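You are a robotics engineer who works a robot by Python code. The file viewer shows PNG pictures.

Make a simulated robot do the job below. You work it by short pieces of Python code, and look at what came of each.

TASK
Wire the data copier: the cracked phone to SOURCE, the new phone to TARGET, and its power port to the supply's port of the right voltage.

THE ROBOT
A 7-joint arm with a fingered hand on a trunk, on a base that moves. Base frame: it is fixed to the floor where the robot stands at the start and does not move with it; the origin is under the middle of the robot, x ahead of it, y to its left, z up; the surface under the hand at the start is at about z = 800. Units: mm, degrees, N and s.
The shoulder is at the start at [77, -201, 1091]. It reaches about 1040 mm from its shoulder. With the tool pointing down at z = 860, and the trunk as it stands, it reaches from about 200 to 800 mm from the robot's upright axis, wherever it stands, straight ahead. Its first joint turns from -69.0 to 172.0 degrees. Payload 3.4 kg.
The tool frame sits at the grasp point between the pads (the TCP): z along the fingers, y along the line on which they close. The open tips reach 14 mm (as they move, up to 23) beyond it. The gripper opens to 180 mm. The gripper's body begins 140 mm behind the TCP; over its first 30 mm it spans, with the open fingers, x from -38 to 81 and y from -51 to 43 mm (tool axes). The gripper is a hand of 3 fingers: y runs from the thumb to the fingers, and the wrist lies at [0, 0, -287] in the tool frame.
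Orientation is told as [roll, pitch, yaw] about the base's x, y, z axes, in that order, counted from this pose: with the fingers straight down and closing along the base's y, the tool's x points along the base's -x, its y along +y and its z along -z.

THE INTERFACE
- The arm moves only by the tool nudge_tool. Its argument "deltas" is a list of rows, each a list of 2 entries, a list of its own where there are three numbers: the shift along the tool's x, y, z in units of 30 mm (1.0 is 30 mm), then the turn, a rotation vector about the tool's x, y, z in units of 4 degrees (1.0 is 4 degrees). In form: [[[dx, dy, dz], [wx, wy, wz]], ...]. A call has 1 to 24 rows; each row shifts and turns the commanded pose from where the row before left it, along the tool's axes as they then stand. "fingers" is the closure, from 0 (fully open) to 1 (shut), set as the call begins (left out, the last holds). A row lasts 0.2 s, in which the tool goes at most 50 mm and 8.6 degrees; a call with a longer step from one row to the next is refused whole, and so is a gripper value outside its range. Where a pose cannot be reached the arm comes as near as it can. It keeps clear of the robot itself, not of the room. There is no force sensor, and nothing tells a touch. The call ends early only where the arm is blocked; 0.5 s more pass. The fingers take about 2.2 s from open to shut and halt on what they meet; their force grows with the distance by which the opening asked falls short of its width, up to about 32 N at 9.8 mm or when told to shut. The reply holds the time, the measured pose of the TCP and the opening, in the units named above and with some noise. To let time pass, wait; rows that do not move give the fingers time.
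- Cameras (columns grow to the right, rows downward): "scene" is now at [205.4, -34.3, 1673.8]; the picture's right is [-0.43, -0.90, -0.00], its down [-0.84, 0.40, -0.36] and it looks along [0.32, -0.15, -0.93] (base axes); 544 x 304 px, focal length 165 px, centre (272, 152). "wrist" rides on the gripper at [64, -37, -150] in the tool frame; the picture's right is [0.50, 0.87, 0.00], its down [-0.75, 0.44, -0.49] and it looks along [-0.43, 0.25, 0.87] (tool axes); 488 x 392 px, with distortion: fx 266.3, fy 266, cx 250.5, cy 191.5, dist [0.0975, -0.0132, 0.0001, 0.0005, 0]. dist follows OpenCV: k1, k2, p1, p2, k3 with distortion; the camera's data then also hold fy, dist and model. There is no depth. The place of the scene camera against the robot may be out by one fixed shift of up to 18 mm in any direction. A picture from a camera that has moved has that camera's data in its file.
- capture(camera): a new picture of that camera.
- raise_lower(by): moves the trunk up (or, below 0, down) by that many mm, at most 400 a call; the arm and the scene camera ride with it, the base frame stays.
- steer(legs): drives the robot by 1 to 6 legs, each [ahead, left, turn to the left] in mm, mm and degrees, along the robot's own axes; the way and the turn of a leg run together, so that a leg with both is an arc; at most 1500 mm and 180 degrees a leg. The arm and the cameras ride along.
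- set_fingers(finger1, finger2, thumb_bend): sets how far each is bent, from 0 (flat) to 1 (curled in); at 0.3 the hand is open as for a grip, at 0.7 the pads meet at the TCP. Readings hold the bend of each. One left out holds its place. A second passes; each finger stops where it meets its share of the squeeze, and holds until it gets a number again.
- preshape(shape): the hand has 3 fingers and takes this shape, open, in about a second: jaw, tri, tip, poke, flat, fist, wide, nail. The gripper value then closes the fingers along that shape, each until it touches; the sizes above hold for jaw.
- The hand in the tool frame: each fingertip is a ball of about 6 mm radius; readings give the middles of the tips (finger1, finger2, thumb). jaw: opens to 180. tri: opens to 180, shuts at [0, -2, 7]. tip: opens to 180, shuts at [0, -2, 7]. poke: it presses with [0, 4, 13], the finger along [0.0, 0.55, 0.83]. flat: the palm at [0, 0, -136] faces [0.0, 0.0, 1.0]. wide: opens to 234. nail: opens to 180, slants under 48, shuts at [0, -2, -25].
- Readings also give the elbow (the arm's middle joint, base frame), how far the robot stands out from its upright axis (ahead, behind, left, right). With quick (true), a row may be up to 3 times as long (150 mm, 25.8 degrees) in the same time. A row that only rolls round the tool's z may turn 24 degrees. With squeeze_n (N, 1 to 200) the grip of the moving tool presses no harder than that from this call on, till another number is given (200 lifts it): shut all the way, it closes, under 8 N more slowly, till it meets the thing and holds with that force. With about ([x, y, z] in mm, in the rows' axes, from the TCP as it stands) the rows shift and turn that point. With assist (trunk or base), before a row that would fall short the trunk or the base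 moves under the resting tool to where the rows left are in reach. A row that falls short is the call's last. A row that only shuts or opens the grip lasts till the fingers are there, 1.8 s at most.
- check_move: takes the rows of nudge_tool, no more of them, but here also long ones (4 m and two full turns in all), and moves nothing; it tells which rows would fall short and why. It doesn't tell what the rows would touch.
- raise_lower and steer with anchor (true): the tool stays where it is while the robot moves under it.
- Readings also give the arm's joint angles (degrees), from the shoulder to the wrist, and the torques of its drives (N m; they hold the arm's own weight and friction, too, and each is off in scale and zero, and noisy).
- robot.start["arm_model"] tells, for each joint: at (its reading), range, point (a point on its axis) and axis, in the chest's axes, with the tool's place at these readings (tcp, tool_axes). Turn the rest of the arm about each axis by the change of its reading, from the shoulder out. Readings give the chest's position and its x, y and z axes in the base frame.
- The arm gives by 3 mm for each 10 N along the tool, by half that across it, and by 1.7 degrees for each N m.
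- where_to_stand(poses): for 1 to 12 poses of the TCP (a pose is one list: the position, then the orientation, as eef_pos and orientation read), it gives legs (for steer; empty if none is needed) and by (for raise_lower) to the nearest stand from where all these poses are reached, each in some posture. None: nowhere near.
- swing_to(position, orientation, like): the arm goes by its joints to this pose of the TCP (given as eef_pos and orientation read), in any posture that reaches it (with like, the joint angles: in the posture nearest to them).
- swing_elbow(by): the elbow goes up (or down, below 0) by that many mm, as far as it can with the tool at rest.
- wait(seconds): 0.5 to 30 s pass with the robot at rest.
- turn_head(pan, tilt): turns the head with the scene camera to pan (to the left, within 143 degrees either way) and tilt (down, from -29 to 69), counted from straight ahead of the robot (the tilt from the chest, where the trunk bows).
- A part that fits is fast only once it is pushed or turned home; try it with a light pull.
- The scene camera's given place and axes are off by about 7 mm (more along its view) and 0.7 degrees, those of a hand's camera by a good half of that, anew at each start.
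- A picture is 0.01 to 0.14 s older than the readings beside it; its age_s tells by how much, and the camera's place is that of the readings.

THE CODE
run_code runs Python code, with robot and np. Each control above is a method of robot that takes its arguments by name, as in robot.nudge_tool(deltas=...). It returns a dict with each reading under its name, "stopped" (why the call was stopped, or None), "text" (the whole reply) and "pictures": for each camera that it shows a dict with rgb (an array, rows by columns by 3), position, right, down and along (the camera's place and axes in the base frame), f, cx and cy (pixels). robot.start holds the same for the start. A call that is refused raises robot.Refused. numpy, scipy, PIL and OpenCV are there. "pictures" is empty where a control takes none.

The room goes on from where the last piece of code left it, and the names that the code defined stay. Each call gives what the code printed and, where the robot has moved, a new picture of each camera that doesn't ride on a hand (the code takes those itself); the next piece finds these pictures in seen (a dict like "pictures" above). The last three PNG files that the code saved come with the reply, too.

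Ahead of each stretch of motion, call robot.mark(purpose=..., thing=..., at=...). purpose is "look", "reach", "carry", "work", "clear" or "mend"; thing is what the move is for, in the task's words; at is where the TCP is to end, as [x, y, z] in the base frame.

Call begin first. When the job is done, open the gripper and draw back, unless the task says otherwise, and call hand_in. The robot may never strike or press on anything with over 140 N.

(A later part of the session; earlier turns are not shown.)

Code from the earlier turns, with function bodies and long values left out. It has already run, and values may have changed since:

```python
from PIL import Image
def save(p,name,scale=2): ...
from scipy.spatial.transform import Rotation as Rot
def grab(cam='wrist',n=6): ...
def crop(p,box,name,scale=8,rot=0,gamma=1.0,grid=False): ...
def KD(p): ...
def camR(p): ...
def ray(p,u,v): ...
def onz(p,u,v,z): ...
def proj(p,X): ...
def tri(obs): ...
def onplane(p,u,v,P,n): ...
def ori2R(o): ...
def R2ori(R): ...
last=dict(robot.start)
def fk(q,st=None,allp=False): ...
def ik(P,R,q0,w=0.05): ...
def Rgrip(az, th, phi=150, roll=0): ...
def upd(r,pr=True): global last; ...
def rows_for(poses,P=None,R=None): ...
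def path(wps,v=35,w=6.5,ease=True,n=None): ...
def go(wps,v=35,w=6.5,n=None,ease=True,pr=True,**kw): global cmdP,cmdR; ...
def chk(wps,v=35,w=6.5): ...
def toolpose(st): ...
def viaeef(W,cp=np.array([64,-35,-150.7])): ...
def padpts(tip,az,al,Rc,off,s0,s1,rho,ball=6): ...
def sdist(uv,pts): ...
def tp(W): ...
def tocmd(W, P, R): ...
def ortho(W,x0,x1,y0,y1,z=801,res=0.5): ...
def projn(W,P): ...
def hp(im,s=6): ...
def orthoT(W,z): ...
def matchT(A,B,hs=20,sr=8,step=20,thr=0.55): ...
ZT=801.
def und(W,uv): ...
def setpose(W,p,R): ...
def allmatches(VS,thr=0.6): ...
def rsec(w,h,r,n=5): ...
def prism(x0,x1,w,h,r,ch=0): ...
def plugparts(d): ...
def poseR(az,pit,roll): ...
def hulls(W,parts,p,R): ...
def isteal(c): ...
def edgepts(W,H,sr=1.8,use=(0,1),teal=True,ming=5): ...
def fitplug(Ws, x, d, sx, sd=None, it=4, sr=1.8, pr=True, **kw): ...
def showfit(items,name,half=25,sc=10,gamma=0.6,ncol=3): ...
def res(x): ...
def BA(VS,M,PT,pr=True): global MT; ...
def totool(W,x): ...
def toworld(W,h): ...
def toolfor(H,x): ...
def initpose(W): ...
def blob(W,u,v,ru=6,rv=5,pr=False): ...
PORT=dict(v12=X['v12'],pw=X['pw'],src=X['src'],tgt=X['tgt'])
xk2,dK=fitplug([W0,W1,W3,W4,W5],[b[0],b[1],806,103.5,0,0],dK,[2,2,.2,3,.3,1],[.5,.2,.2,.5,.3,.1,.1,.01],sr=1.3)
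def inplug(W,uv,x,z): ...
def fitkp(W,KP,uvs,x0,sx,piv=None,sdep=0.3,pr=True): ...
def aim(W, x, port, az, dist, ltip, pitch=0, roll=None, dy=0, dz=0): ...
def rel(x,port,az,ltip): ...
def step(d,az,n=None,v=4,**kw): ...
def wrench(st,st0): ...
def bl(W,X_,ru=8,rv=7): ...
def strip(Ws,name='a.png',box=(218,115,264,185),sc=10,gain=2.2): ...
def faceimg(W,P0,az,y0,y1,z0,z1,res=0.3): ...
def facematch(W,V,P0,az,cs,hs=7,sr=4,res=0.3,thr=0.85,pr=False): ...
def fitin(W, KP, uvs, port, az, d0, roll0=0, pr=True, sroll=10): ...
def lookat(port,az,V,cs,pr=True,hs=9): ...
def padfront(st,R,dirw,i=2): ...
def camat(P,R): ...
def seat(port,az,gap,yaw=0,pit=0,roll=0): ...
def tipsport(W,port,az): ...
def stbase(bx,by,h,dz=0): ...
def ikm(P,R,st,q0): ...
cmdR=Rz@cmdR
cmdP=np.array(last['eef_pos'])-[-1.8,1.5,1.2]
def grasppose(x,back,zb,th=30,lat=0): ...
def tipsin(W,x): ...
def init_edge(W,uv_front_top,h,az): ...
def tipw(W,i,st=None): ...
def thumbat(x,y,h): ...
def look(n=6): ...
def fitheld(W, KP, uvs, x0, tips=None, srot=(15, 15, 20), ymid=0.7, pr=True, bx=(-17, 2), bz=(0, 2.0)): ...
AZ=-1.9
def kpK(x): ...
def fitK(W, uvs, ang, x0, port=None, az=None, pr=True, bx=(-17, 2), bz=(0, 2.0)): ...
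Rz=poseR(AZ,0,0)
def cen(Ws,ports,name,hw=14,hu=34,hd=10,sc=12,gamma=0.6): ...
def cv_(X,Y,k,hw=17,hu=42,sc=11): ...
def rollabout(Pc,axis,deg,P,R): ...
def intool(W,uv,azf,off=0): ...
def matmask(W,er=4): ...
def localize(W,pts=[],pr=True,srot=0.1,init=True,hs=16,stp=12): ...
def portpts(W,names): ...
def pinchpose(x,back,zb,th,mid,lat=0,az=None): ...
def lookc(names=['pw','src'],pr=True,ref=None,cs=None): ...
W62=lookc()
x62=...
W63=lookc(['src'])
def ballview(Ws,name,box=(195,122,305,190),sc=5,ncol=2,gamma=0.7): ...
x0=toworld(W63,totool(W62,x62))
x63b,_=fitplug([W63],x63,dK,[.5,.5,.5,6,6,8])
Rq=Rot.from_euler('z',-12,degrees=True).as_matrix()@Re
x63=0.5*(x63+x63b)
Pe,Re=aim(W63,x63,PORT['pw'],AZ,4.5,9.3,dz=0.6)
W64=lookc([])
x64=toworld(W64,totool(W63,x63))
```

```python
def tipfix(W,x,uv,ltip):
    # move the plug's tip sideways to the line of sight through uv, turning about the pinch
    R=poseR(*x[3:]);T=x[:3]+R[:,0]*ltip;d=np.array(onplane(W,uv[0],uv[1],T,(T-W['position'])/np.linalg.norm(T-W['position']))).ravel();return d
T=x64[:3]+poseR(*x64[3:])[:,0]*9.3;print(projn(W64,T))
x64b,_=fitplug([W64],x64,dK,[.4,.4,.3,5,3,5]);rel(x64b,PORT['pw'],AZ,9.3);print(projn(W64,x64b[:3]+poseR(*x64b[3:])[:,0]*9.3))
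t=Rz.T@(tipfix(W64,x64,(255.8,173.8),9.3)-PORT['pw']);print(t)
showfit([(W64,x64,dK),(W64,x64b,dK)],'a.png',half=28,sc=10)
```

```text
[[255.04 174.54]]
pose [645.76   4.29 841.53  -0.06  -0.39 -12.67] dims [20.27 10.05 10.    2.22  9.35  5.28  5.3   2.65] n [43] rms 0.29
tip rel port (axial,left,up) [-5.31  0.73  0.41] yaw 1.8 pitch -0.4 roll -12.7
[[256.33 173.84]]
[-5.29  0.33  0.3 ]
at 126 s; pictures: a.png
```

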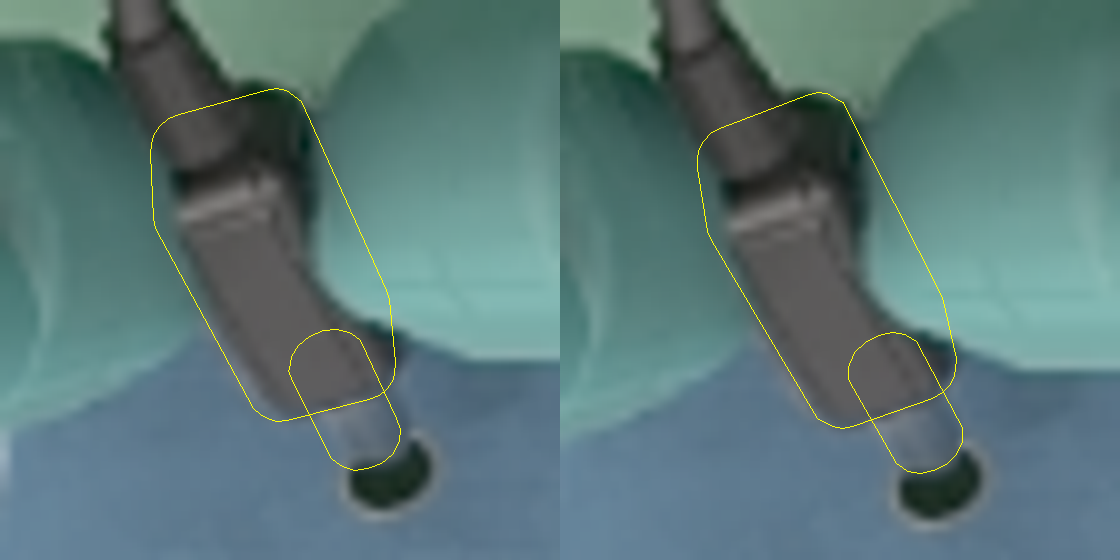

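```python
st0=last
step([7,-0.3,0],AZ,n=4);print('F',wrench(last,st0))
W65=lookc([])
cen([W64,W65],[PORT['pw']]*2,'a.png',hw=26,hu=48,sc=11)
print(projn(W65,PORT['pw']));x65=toworld(W65,totool(W64,x64b));t=rel(x65,PORT['pw'],AZ,9.3)
```

```text
t 127.1 stop None P [642.4   7.2 855.9] dP [-2.55  0.93  0.71] dR [ 0.06  0.39 -0.16] q [82.5, 42.9, -54.6, 85.7, -127.9, 93.0, 160.1] bend [0.68, 0.0, 0.69] tips [[13.5, 0.5, 7.9], [-120.6, 68.9, -14.6], [0.3, -12.3, 9.9]]
F [ 1.83  0.5  -0.36]
loc n 224 [-0.14 -0.25 -0.17 -0.07  0.02  0.06] mat res 0.1 pt res [[-0.07, 0.0], [-0.01, 0.03], [-0.01, -0.03]] vs cmd [-4.68  0.01  2.27]
[[255.31 173.1 ]]
tip rel port (axial,left,up) [0.38 0.65 0.47] yaw 1.7 pitch -0.4 roll -12.6
at 127 s; pictures: scene, a.png
```

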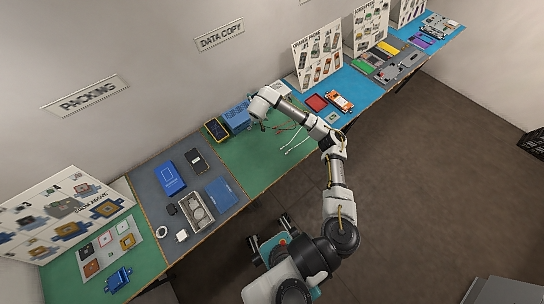

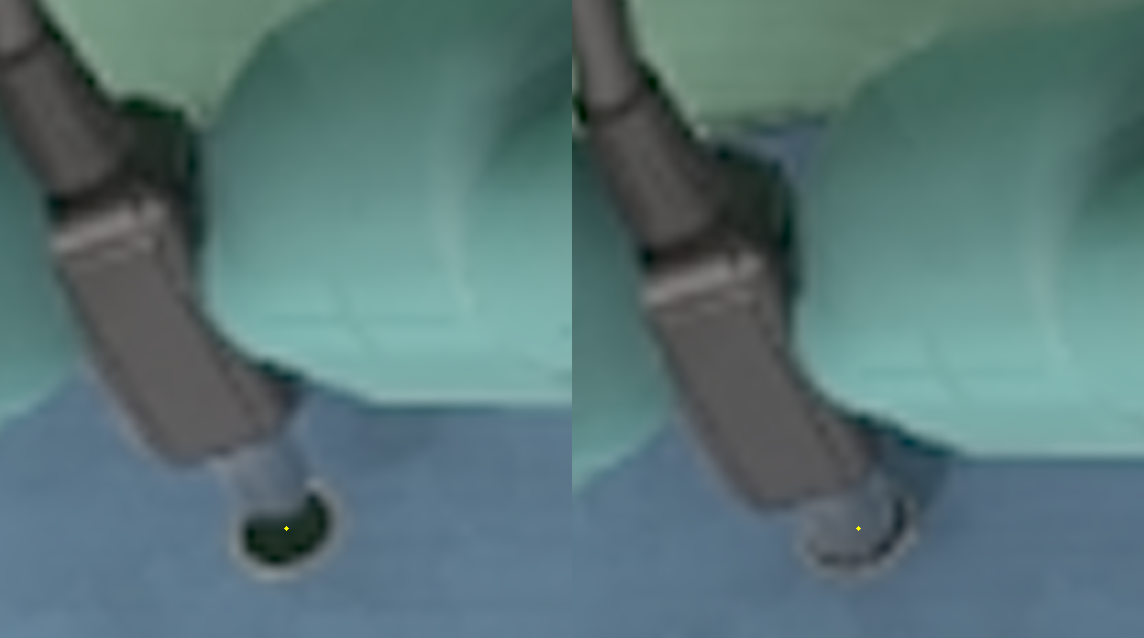

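```python
def pushturn(W,d,dyaw,az,n=3,piv=None):
    # advance by d (port axes) and yaw the hand about the thumb tip
    Pt=cmdP+cmdR@np.array(last['fingertips'][2]) if piv is None else piv
    P1,R1=rollabout(Pt,[0,0,1],dyaw,cmdP,cmdR)
    go([(P1+poseR(az,0,0)@np.array(d,float),R1)],n=n);print('F',poseR(az,0,0).T@wrench(last,st0))
pushturn(W65,[3.5,0,0],-3,AZ)
W66=lookc([])
cen([W65,W66],[PORT['pw']]*2,'a.png',hw=26,hu=48,sc=11)
print(projn(W66,PORT['pw']));tipsport(W65,PORT['pw'],AZ);tipsport(W66,PORT['pw'],AZ)
```

```text
t 128.0 stop None P [645.2   7.4 855.6] dP [-3.77  1.51  0.41] dR [-0.1   0.48  0.05] q [82.9, 41.7, -54.9, 84.7, -129.3, 94.1, 162.6] bend [0.68, 0.0, 0.69] tips [[14.2, -1.5, 8.2], [-120.6, 68.9, -14.6], [0.1, -14.0, 10.4]]
F [ 2.99  0.91 -0.28]
loc n 223 [-0.16 -0.35 -0.35 -0.08  0.03  0.04] mat res 0.1 pt res [[-0.03, -0.03], [-0.02, 0.03], [-0.04, 0.01]] vs cmd [-5.55 -0.34  2.36]
[[255.94 169.94]]
tips rel port [array([-24.31,  10.38,   3.7 ]), array([-24.75,  -8.04,   5.33])]
tips rel port [array([-22.46,   9.  ,   2.84]), array([-22.93,  -9.86,   4.79])]
at 128 s; pictures: scene, a.png
```

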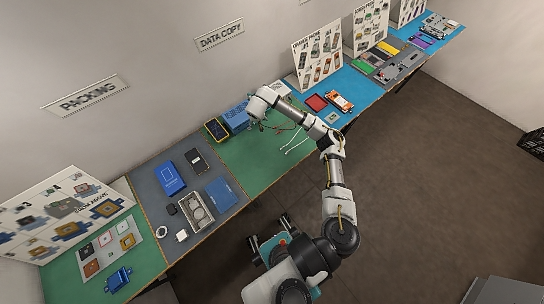

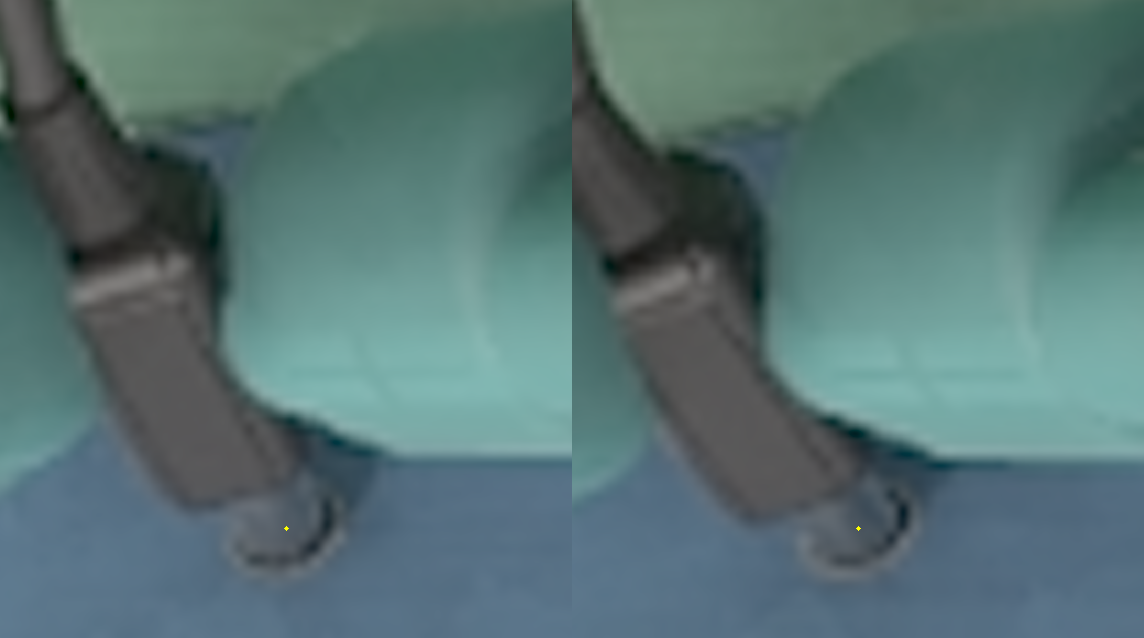

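```python
crop(W66,(220,122,268,180),'a.png',16,gamma=0.55,grid=5)
x65=fitK(W65,[(250.5,170.7),(240.9,150.5),(232.5,134.3),None],-19,x64b,port=PORT['pw'],az=AZ)
x66=fitK(W66,[(250.9,168.1),(237.9,147.7),(228.5,132),None],-24,x65,port=PORT['pw'],az=AZ)
```

```text
plug [648.64   3.67 842.35  -2.66  -5.76 -12.35] res [ 0.8  -0.45 -0.7   0.54  0.33 -0.32] balls [array([-12.9,   9.8,   3.3]), array([-13.3,  -8.5,   0.9])] gap [11.78  0.27 -0.06]
plug [649.68   3.31 842.18  -0.77  -5.55 -13.89] res [ 0.59 -0.41 -0.31  0.7   0.07 -0.48] balls [array([-11.7,   9.2,   2.9]), array([-12.7,  -9.5,   0.2])] gap [10.72  0.22 -0.04]
at 128 s; pictures: a.png
```

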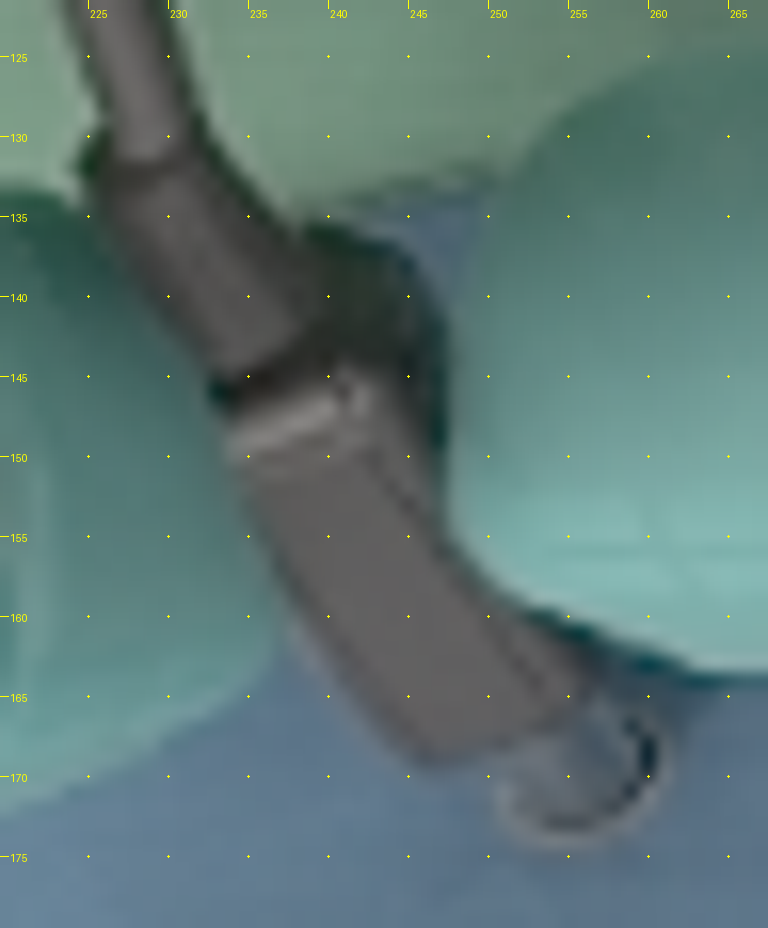

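```python
upd(robot.set_fingers(thumb_bend=0.692))
pushturn(W66,[4.5,0.8,-0.3],-4,AZ)
W67=lookc([])
cen([W66,W67],[PORT['pw']]*2,'a.png',hw=26,hu=48,sc=11)
print(projn(W67,PORT['pw']));tipsport(W67,PORT['pw'],AZ)
```

```text
t 129.3 stop None P [645.6   5.9 854.2] dP [-3.37  0.01 -0.99] dR [-0.05  0.4   0.09] q [82.9, 41.7, -54.8, 84.5, -129.3, 93.9, 162.5] bend [0.7, 0.0, 0.68] tips [[11.1, -7.4, 7.4], [-120.6, 68.9, -14.6], [0.4, -15.8, 9.7]]
t 130.5 stop None P [651.8   6.5 853.2] dP [-2.51  0.55 -1.69] dR [-0.05  0.07  0.02] q [83.5, 39.9, -55.2, 83.0, -131.3, 95.3, 166.2] bend [0.7, 0.0, 0.67] tips [[11.1, -7.4, 7.4], [-120.6, 68.9, -14.6], [0.4, -15.8, 9.7]]
F [-1.1  -0.24  1.38]
loc n 218 [-0.01 -0.28  0.08  0.    0.03  0.07] mat res 0.1 pt res [[-0.03, 0.06], [-0.02, 0.01], [-0.03, -0.03]] vs cmd [-3.61  0.14  1.59]
[[252.15 164.78]]
tips rel port [array([-17.95,   4.46,   2.74]), array([-18.3 ,  -9.28,   3.84])]
at 131 s; pictures: scene, a.png
```

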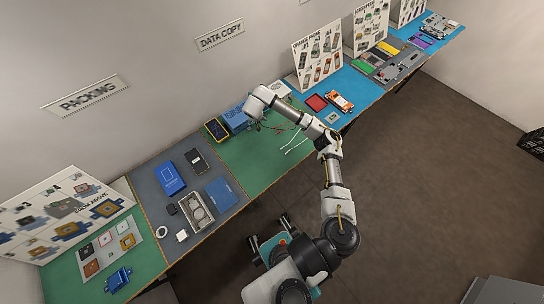

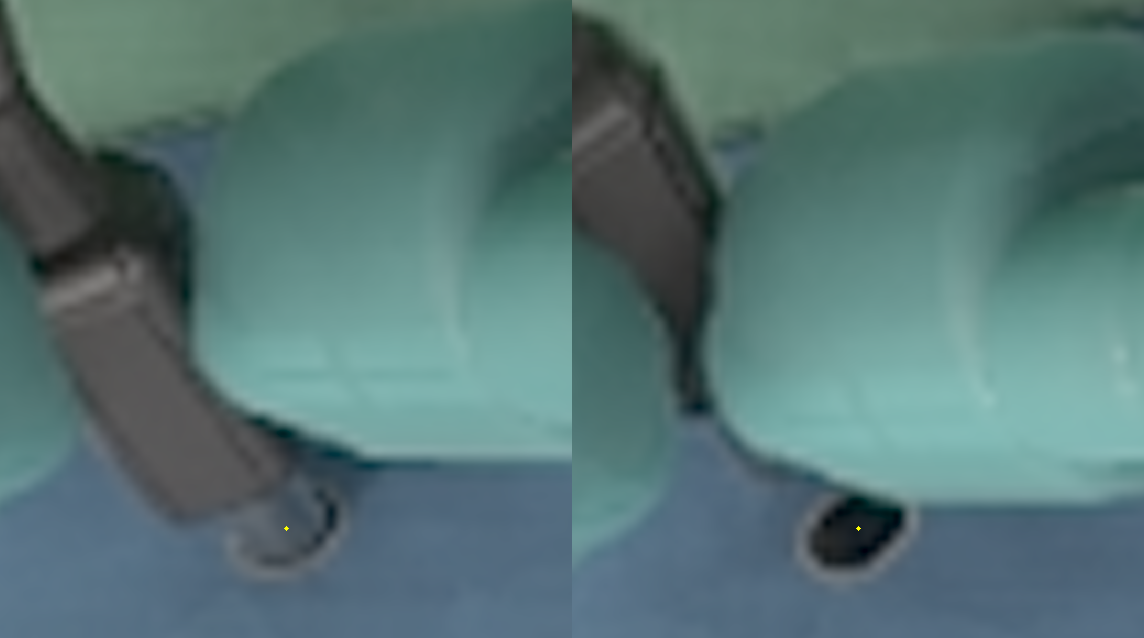

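```python
crop(W67,(190,95,290,190),'a.png',10,gamma=0.55,grid=5)
Image.fromarray(np.clip(W67['rgb'],0,255).astype(np.uint8)).resize((976,784),Image.BICUBIC).save('b.png')
ballview(['W66','W67'],'c.png',box=(190,105,300,190))
```

```text
at 131 s; pictures: a.png, b.png, c.png
```

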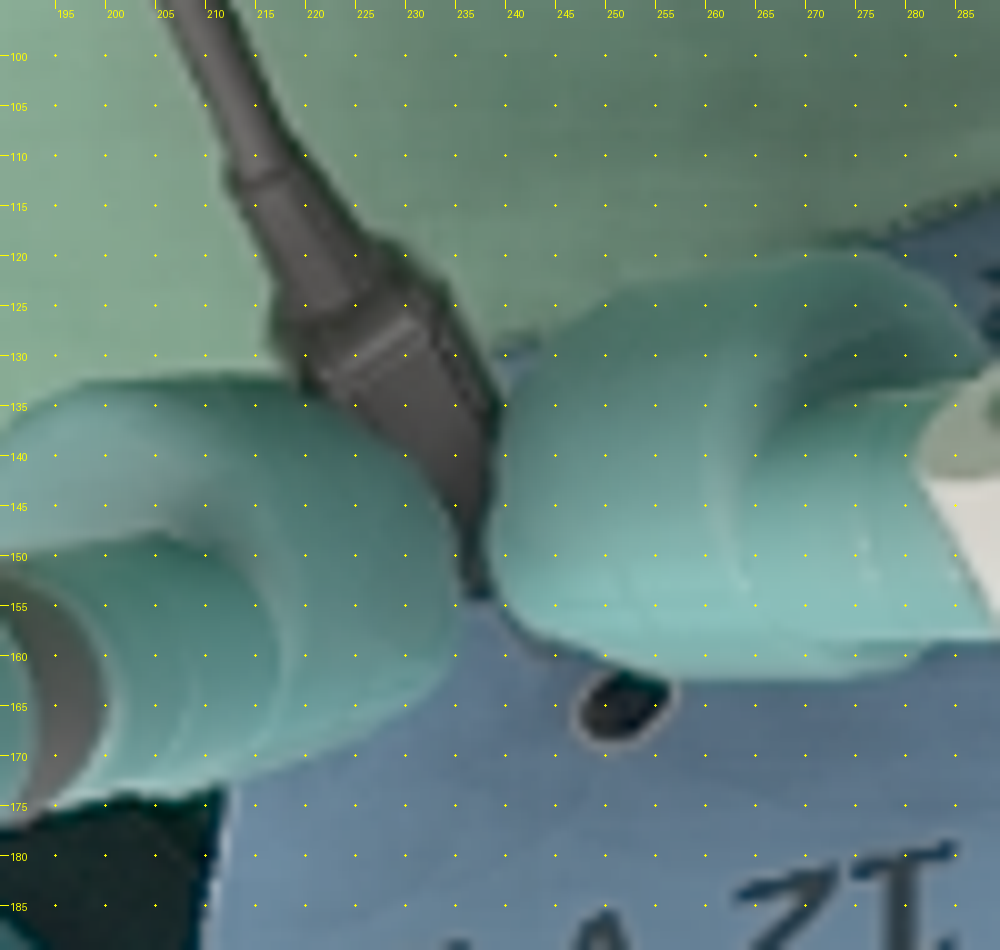

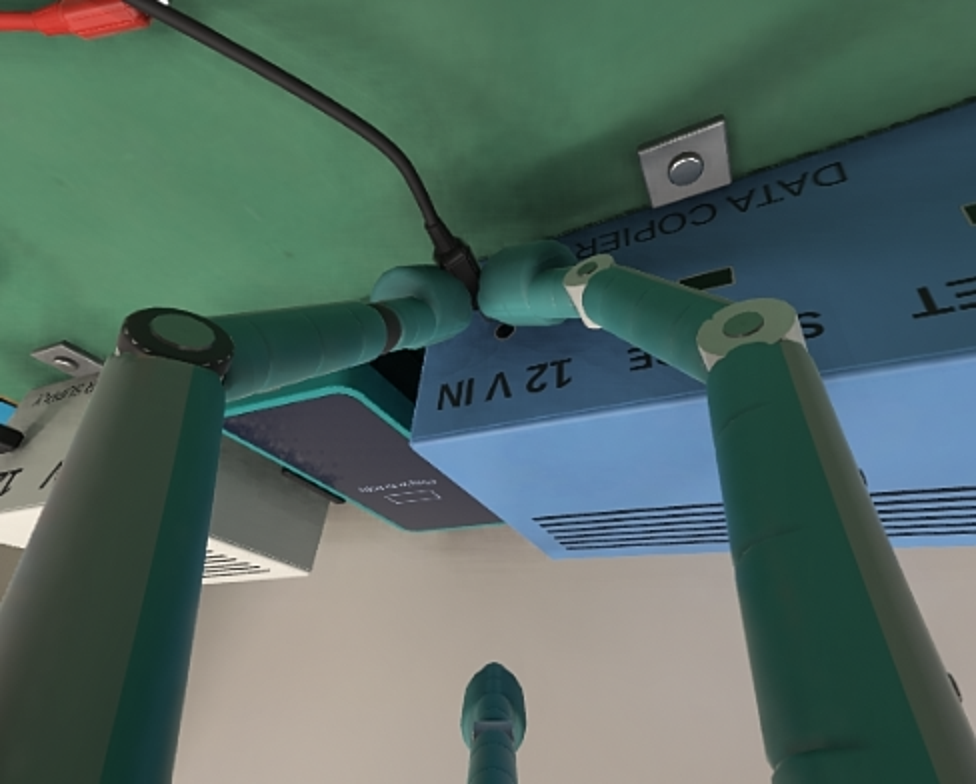

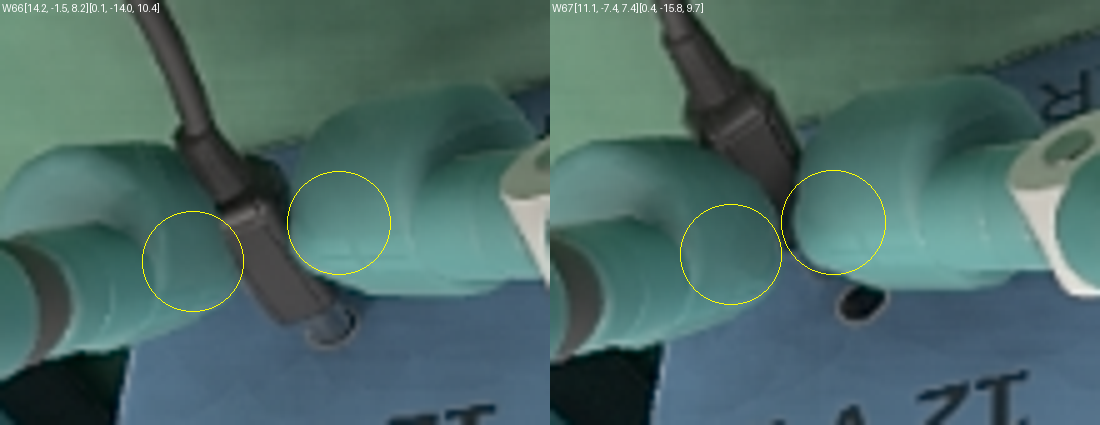

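```python
P,R=tp(W67);m=P+R@np.array(last['fingertips'])[[0,2]].mean(0);print(m)
tgt=cmdP+np.array([-14,2,ZT+10.2-m[2]])
robot.mark(purpose='mend',thing='power cable plug that slid back in the pinch',at=[float(v) for v in tgt])
go([(cmdP+[-8,1,-10],cmdR),(tgt,cmdR)],v=9)
W68=lookc(['pw']);crop(W68,(190,95,290,190),'a.png',8,gamma=0.55,grid=5)
print(wrench(last,st0))
```

```text
[642.15   1.57 844.34]
t 132.5 stop None P [637.9   8.5 821.3] dP [-2.41  0.55 -0.44] dR [-0.05  0.07  0.02] q [80.9, 41.9, -57.1, 86.1, -131.3, 92.9, 168.8] bend [0.67, 0.0, 0.72] tips [[5.6, 12.4, 7.8], [-120.6, 68.9, -14.6], [0.4, -0.8, 5.3]]
loc n 147 [ 0.03 -0.1  -0.28 -0.05 -0.02 -0.  ] mat res 0.09 pt res [[0.07, -0.12], [-0.06, 0.03], [-0.02, -0.01], [-0.02, -0.0], [0.0, -0.0]] vs cmd [-3.62  0.04  2.17]
[ 1.3   0.74 -2.14]
at 133 s; pictures: scene, a.png
```

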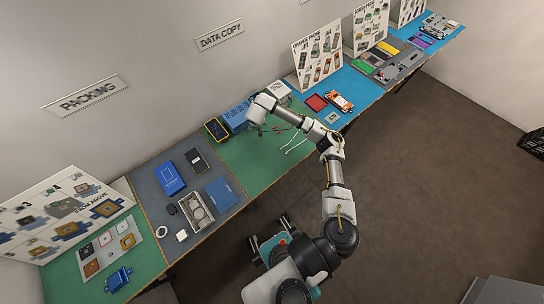

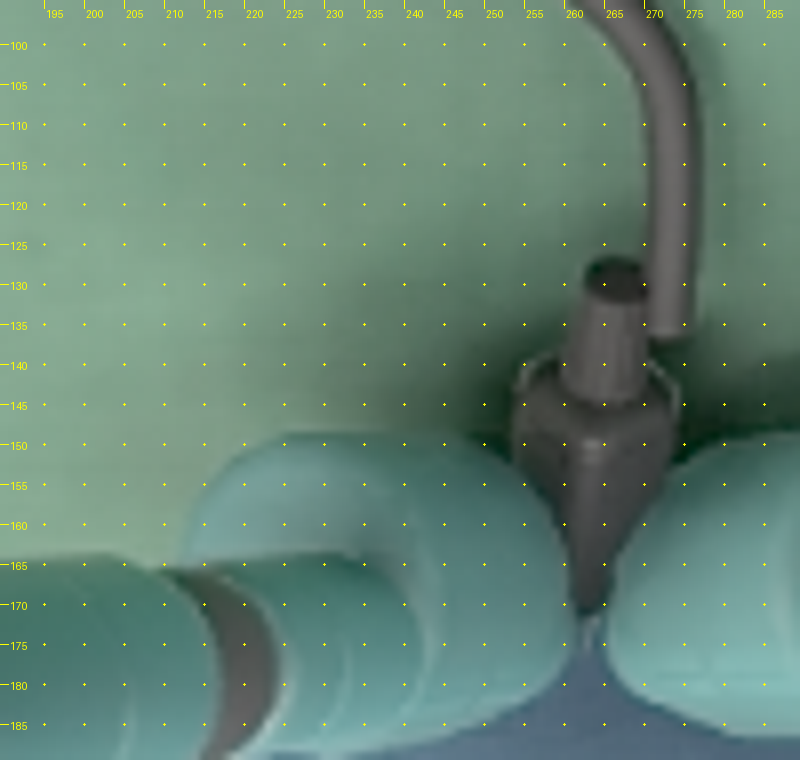

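```python
upd(robot.wait(seconds=0.5))
W69=lookc(['pw']);crop(W69,(190,85,300,195),'a.png',8,gamma=0.55,grid=5)
Image.fromarray(np.clip(W69['rgb'],0,255).astype(np.uint8)).resize((976,784),Image.BICUBIC).save('b.png')
print(wrench(last,st0))
```

```text
t 133.2 stop None P [639.1   9.9 821.7] dP [-1.21  1.95 -0.04] dR [ 0.2   0.23 -0.08] q [80.8, 41.9, -57.0, 86.0, -131.1, 92.9, 168.8] bend [0.69, 0.0, 0.7] tips [[3.8, 11.7, 6.5], [-120.6, 68.9, -14.6], [0.1, -6.0, 6.2]]
loc n 115 [ 0.16 -0.22 -0.28 -0.02 -0.03  0.01] mat res 0.14 pt res [[0.05, -0.12], [-0.11, -0.06], [-0.06, 0.01], [-0.04, 0.02], [0.03, 0.01]] vs cmd [-3.05  0.67  2.5 ]
[-1.03 -0.68 -1.68]
at 133 s; pictures: scene, a.png, b.png
```

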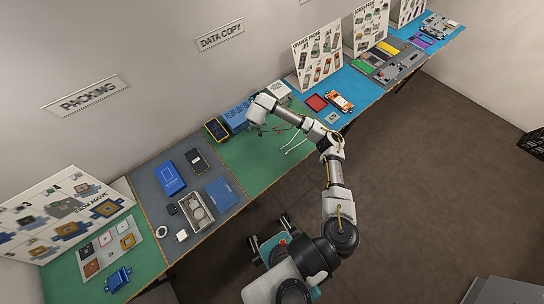

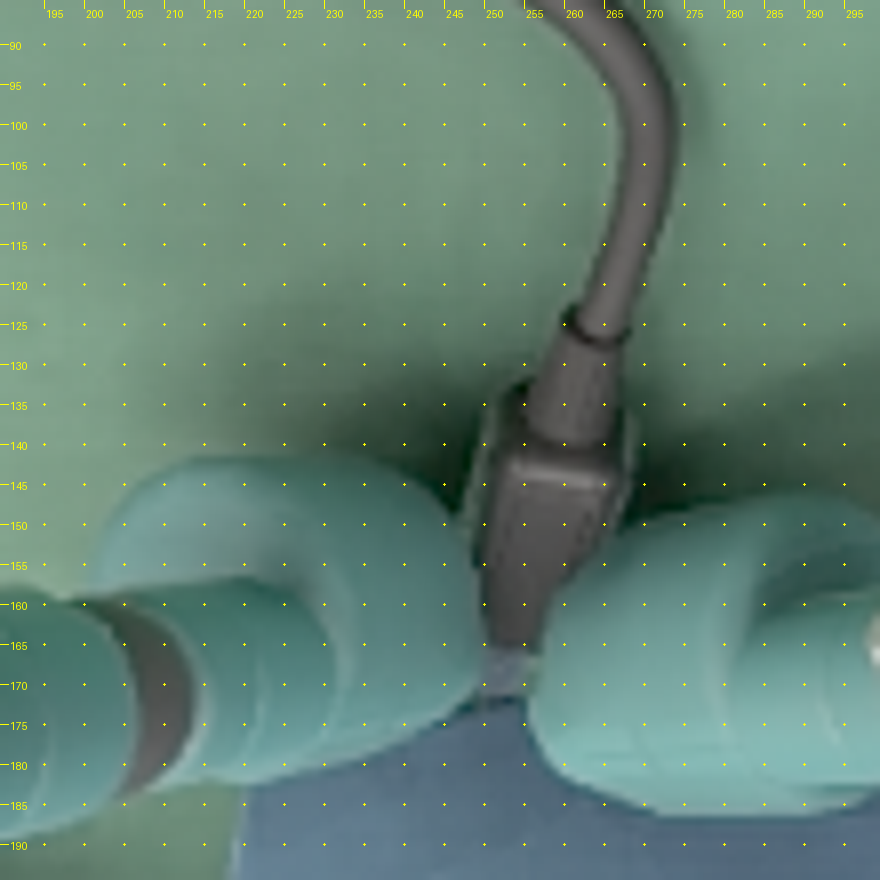

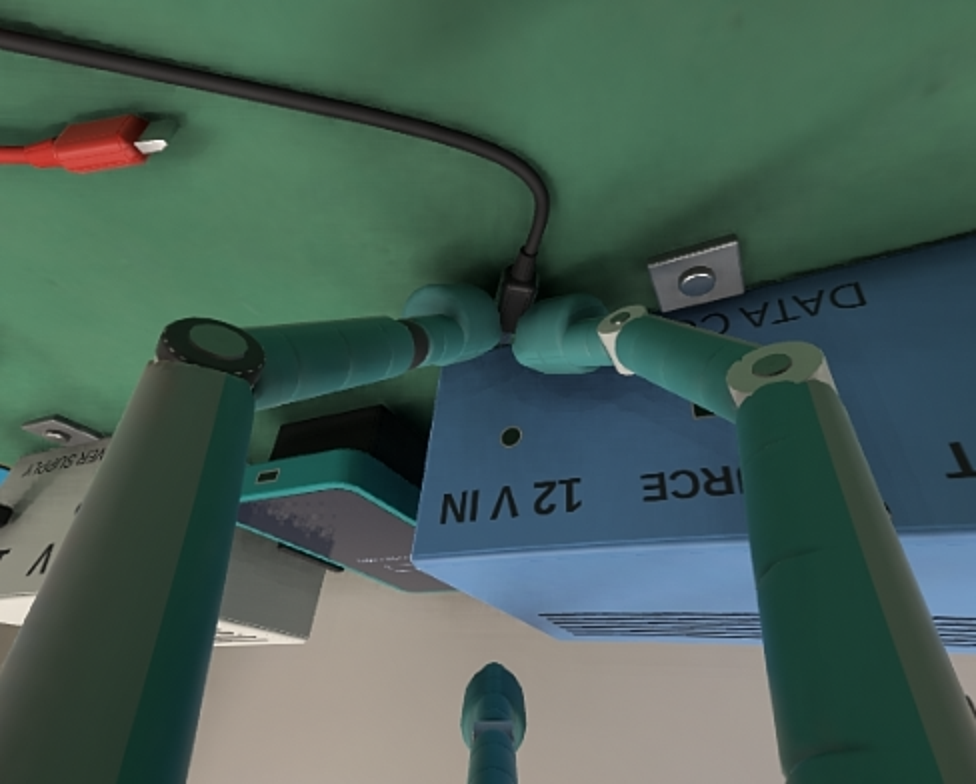

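```python
upd(robot.set_fingers(finger1=0.63,thumb_bend=0.60))
W70=lookc(['pw'])
X=np.array(onz(W70,254,163,ZT+5)).ravel();print(X)
crop(W70,(220,100,290,190),'b.png',8,gamma=0.55,grid=5)
xk1,_=fitplug([W70],np.r_[X,-28,0,0],dK,[3,3,0.05,10,0.1,0.1],sr=3);xk1,_=fitplug([W70],xk1,dK,[3,3,0.05,10,0.1,0.1])
showfit([(W70,xk1,dK)],'a.png',half=35,sc=10)
```

```text
t 134.2 stop None P [638.3   9.8 821. ] dP [-2.01  1.85 -0.74] dR [ 0.16  0.3  -0.12] q [80.8, 41.9, -57.0, 86.0, -131.1, 92.9, 168.8] bend [0.63, 0.0, 0.59] tips [[19.0, 12.4, 7.3], [-120.6, 68.9, -14.6], [-0.4, -28.8, 7.2]]
loc n 28 [ 0.1  -0.14  0.11  0.06  0.02  0.  ] mat res 0.13 pt res [[0.04, -0.08], [-0.04, 0.02], [0.01, -0.07], [0.03, -0.02], [-0.06, -0.03], [0.02, 0.21]] vs cmd [-3.77  0.2   2.02]
[647.36   6.13 806.  ]
pose [649.59   8.08 806.01 -27.17   0.    -0.01] dims [20.27 10.05 10.    2.22  9.35  5.28  5.3   2.65] n [77] rms 1.03
pose [649.53   7.82 806.01 -27.31  -0.    -0.01] dims [20.27 10.05 10.    2.22  9.35  5.28  5.3   2.65] n [64] rms 0.6
at 134 s; pictures: scene, b.png, a.png
```

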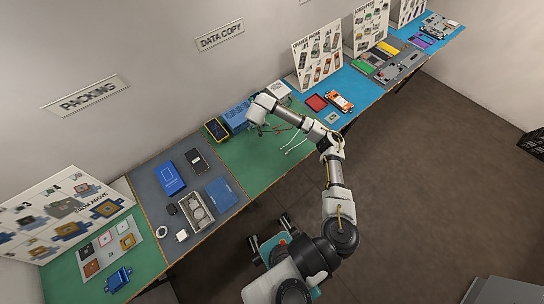

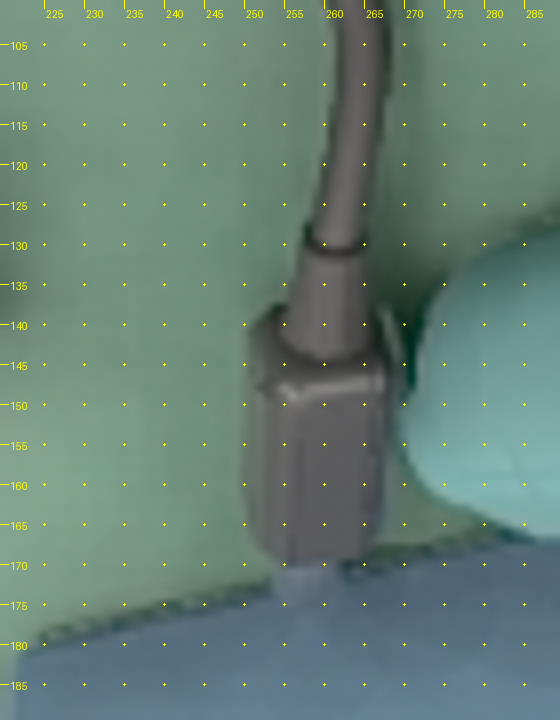

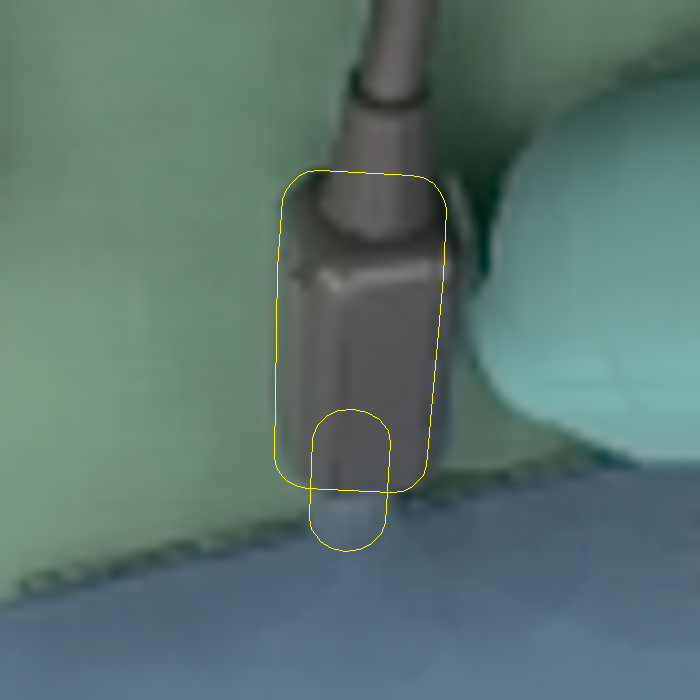

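```python
def pinchpose(x,back,zb,th,mid,lat=0,az=None,phi=150,roll=0):
    az=x[3] if az is None else az
    R=poseR(x[3],0,0);G=x[:3]+R@[-back,lat,0];G[2]=ZT+zb;Rg=Rgrip(az,th,phi,roll);return G-Rg@np.array(mid),Rg
M8=np.array([1,-10,7.])
xk1[:2]=[650,8.5];xk1[3]=-24
Pg,Rg=pinchpose(xk1,15,21,32,M8,phi=180)
Pc,Rc=tocmd(W70,Pg,Rg);print(Pc,cmdP)
wps=[(cmdP+[-1,1,9],cmdR),(Pc,Rc)]
chk(wps,v=10,w=5)
robot.mark(purpose='mend',thing='power cable plug, new grip',at=[float(v) for v in Pc])
go(wps,v=8,w=5.5)
upd(robot.set_fingers(finger1=0.71,thumb_bend=0.615))
W71=lookc(['pw'])
Image.fromarray(np.clip(W71['rgb'],0,255).astype(np.uint8)).resize((976,784),Image.BICUBIC).save('b.png')
xk1,_=fitplug([W71],xk1,dK,[3,3,0.05,10,0.1,0.1],sr=3);xk1,_=fitplug([W71],xk1,dK,[3,3,0.05,10,0.1,0.1])
showfit([(W71,xk1,dK)],'a.png',half=35,sc=10);tipsin(W71,xk1)
```

```text
[641.52  24.7  826.44] [640.31   7.95 821.74]
every row is in reach
fingertips at the last pose, as now bent (base frame): [[633.0, 41.0, 809.0], [753.0, 51.0, 903.0], [631.0, -2.0, 820.0]]
t 136.6 stop None P [640.3  27.2 826.3] dP [-1.22  2.5  -0.14] dR [ 0.01  0.19 -0.13] q [81.4, 45.4, -60.6, 92.0, -129.8, 86.2, 142.5] bend [0.63, 0.0, 0.59] tips [[19.1, 10.3, 8.1], [-120.6, 68.9, -14.6], [-0.4, -28.8, 7.2]]
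t 137.4 stop None P [640.6  25.8 825.6] dP [-0.92  1.1  -0.84] dR [ 0.01  0.19 -0.13] q [81.4, 45.4, -60.6, 92.0, -129.8, 86.1, 142.4] bend [0.71, 0.0, 0.61] tips [[4.8, 1.7, 5.6], [-120.6, 68.9, -14.6], [0.9, -27.1, 7.6]]
loc n 123 [ 0.11  0.07  0.03  0.06  0.   -0.03] mat res 0.13 pt res [[0.02, -0.17], [-0.08, -0.03], [0.01, -0.05], [0.03, -0.06], [0.07, -0.01], [0.08, 0.15]] vs cmd [-3.44  0.13  1.73]
pose [650.8    8.63 806.01 -25.61  -0.    -0.02] dims [20.27 10.05 10.    2.22  9.35  5.28  5.3   2.65] n [69] rms 0.76
pose [651.12   8.46 806.01 -24.2   -0.02  -0.04] dims [20.27 10.05 10.    2.22  9.35  5.28  5.3   2.65] n [64] rms 0.58
   tips in plug frame [array([-19.69,  11.27,  14.85]), array([-15.33, -17.53,  15.3 ])]
at 137 s; pictures: scene, b.png, a.png
```

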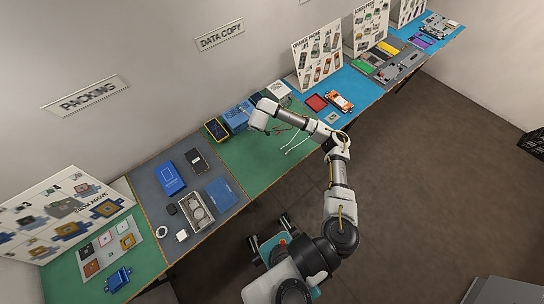

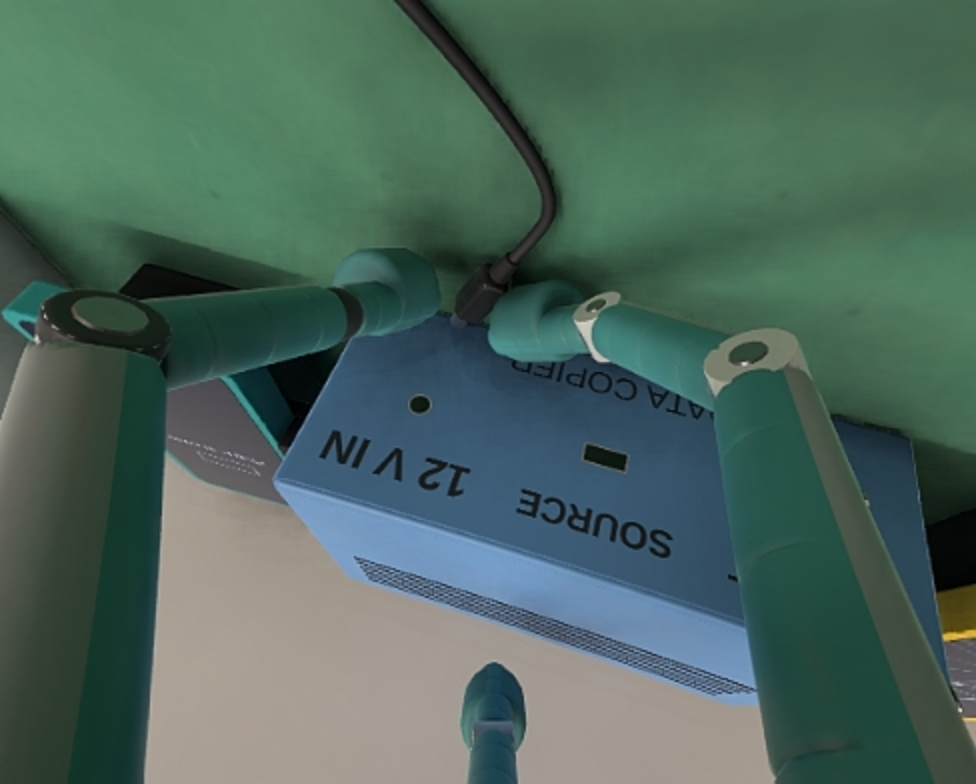

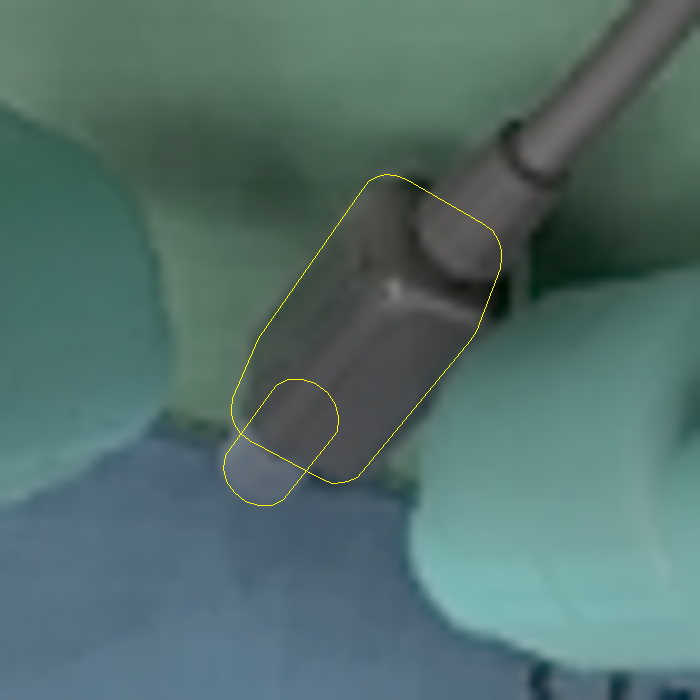

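```python
x=np.r_[650.5,9,806.8,-25,0,-15]
for _ in range(3): x,_d=fitplug([W70,W71],x,dK,[2,2,1,8,5,15],sr=2.2)
showfit([(W70,x,dK),(W71,x,dK)],'a.png',half=28,sc=10);tipsin(W71,x)
print(Rz.T@(x[:3]+poseR(*x[3:])[:,0]*9.3-PORT['pw']))
```

```text
pose [646.82   9.79 809.1  -27.06  -0.46 -13.62] dims [20.27 10.05 10.    2.22  9.35  5.28  5.3   2.65] n [72, 66] rms 0.55
pose [646.69   9.84 809.21 -27.04  -0.64 -13.58] dims [20.27 10.05 10.    2.22  9.35  5.28  5.3   2.65] n [72, 66] rms 0.52
pose [646.68   9.85 809.21 -27.04  -0.57 -13.96] dims [20.27 10.05 10.    2.22  9.35  5.28  5.3   2.65] n [71, 66] rms 0.52
   tips in plug frame [array([-15.75,  11.06,  11.51]), array([ -9.98, -17.49,  12.01])]
[ -5.45   2.06 -31.94]
at 137 s; pictures: a.png
```

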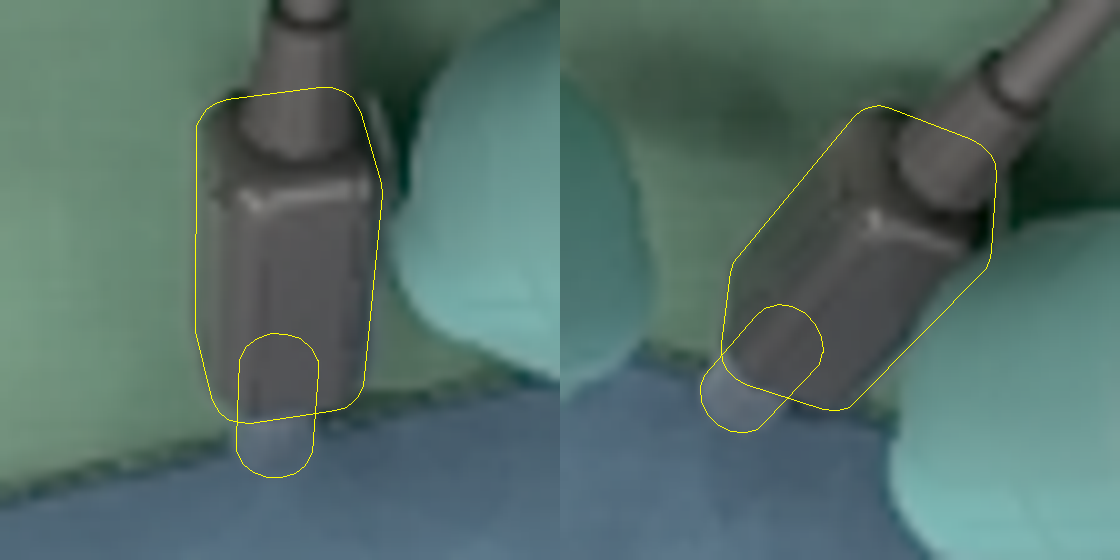

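```python
xk1=x.copy();st0=last
Rk=poseR(xk1[3],0,0)
Pt=cmdP+cmdR@np.array(last['fingertips'][0])
P1,R1=rollabout(Pt,[0,0,1],-8,cmdP,cmdR)
go([(P1+Rk@[0,2.3,-4],R1),(P1+Rk@[0,2.3,-11.5],R1)],n=5);print('F',wrench(last,st0))
W72=lookc(['pw'])
for _ in range(2): x,_d=fitplug([W71,W72],x,dK,[2,2,1,8,5,15],sr=2.2)
showfit([(W71,x,dK),(W72,x,dK)],'a.png',half=32,sc=9);tipsin(W72,x);print(tp(W72)[0]+np.array(last['fingertips'])@tp(W72)[1].T)
```

```text
t 139.0 stop None P [640.2  27.7 814.9] dP [-2.09  0.97 -0.04] dR [0.21 0.31 0.32] q [81.2, 42.6, -61.1, 90.8, -133.3, 89.8, 150.2] bend [0.71, 0.0, 0.61] tips [[4.8, 1.7, 5.6], [-120.6, 68.9, -14.6], [0.9, -27.1, 7.6]]
F [-0.38  0.22 -0.06]
loc n 118 [ 0.18 -0.21 -0.27 -0.01 -0.02 -0.01] mat res 0.14 pt res [[0.1, -0.12], [-0.11, 0.04], [-0.06, -0.01], [-0.02, -0.08], [0.02, -0.05], [0.02, 0.12]] vs cmd [-3.64  0.68  2.13]
pose [647.48   9.74 808.71 -26.23  -0.46 -13.84] dims [20.27 10.05 10.    2.22  9.35  5.28  5.3   2.65] n [67, 72] rms 0.45
pose [647.63   9.69 808.6  -26.25  -0.36 -14.14] dims [20.27 10.05 10.    2.22  9.35  5.28  5.3   2.65] n [68, 71] rms 0.45
   tips in plug frame [array([-16.85,  13.72,   1.07]), array([-15.27, -15.37,   1.43])]
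[[638.6   29.44 809.78]
 [755.32  36.14 893.33]
 [627.15   2.65 810.14]]
at 139 s; pictures: scene, a.png
```

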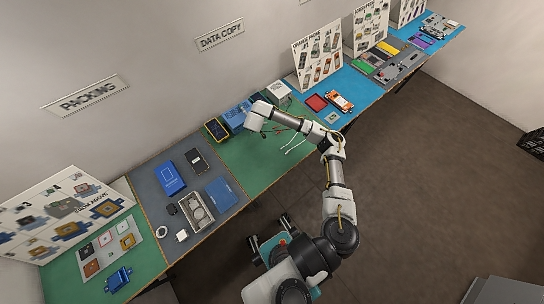

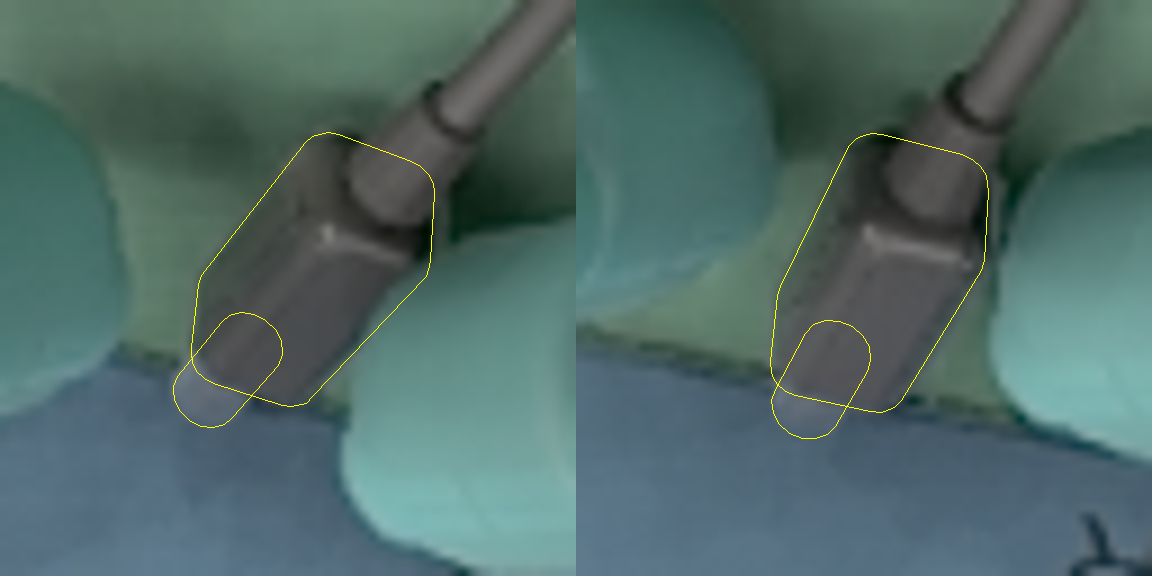

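```python
Rk=poseR(x[3],0,0);xk1=x.copy()
step([0.5,-1.2,-1.0],xk1[3],n=1)
upd(robot.set_fingers(finger1=0.725,thumb_bend=0.665));print('F',wrench(last,st0))
upd(robot.wait(seconds=0.5))
W73=lookc(['pw']);tipsin(W73,xk1)
ballview(['W72','W73'],'a.png',box=(200,122,290,190),sc=6)
```

```text
t 139.9 stop None P [640.   26.7 814.7] dP [-2.2   1.27  0.76] dR [0.14 0.35 0.27] q [81.2, 42.6, -61.1, 90.5, -133.3, 89.6, 150.0] bend [0.71, 0.0, 0.61] tips [[4.8, 1.7, 5.6], [-120.6, 68.9, -14.6], [0.1, -26.7, 7.0]]
t 141.1 stop None P [640.5  27.  815.9] dP [-1.7   1.57  1.96] dR [0.02 0.31 0.32] q [81.3, 42.6, -61.1, 90.5, -133.4, 89.8, 150.0] bend [0.72, 0.0, 0.66] tips [[0.1, 0.1, 4.7], [-120.6, 68.9, -14.6], [-0.2, -18.3, 8.9]]
F [ 0.45  0.82 -3.99]
t 141.7 stop None P [640.6  27.3 816. ] dP [-1.6   1.87  2.06] dR [0.02 0.31 0.32] q [81.3, 42.6, -61.1, 90.5, -133.4, 89.7, 150.0] bend [0.72, 0.0, 0.66] tips [[0.1, 0.1, 4.7], [-120.6, 68.9, -14.6], [-0.2, -18.3, 8.9]]
loc n 151 [ 0.23 -0.19 -0.14  0.01 -0.02  0.02] mat res 0.13 pt res [[0.12, -0.15], [-0.05, 0.04], [0.04, 0.01], [0.03, -0.02], [-0.04, -0.04], [-0.08, 0.1]] vs cmd [-3.49  0.33  4.29]
   tips in plug frame [array([-12.73,  10.33,   5.52]), array([-11.98,  -8.22,   2.14])]
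at 142 s; pictures: scene, a.png
```

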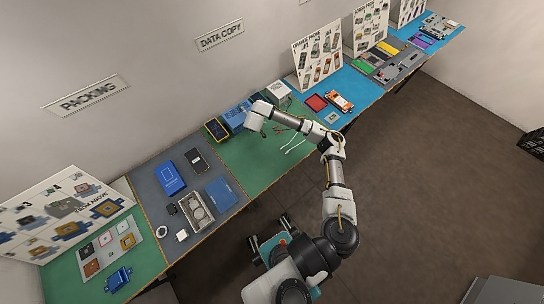

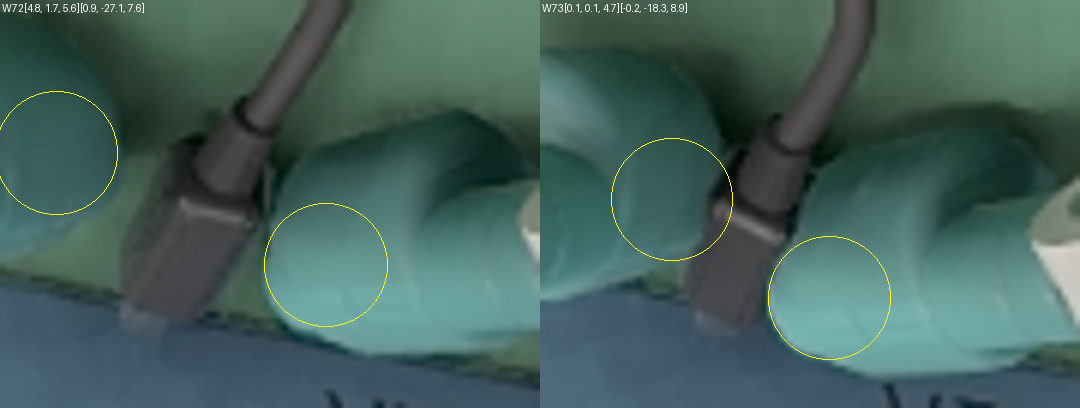

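```python
crop(W73,(215,128,260,185),'b.png',16,gamma=0.55,grid=5)
x=xk1.copy();x[4]=-10;x[5]=5;x[2]=807
for _ in range(3): x,_d=fitplug([W73],x,dK,[2,2,0.7,8,10,15],sr=2.2)
showfit([(W73,x,dK)],'a.png',half=28,sc=12);tipsin(W73,x)
```

```text
pose [649.14  10.55 807.3  -21.62 -11.41  27.22] dims [20.27 10.05 10.    2.22  9.35  5.28  5.3   2.65] n [16] rms 0.68
pose [649.4   10.81 807.49 -22.86 -13.6    7.91] dims [20.27 10.05 10.    2.22  9.35  5.28  5.3   2.65] n [18] rms 0.54
pose [650.53   9.85 807.59 -20.41  -7.1   -0.87] dims [20.27 10.05 10.    2.22  9.35  5.28  5.3   2.65] n [19] rms 0.69
   tips in plug frame [array([-14.94,  10.41,   4.8 ]), array([-15.67,  -8.12,   1.3 ])]
at 142 s; pictures: b.png, a.png
```

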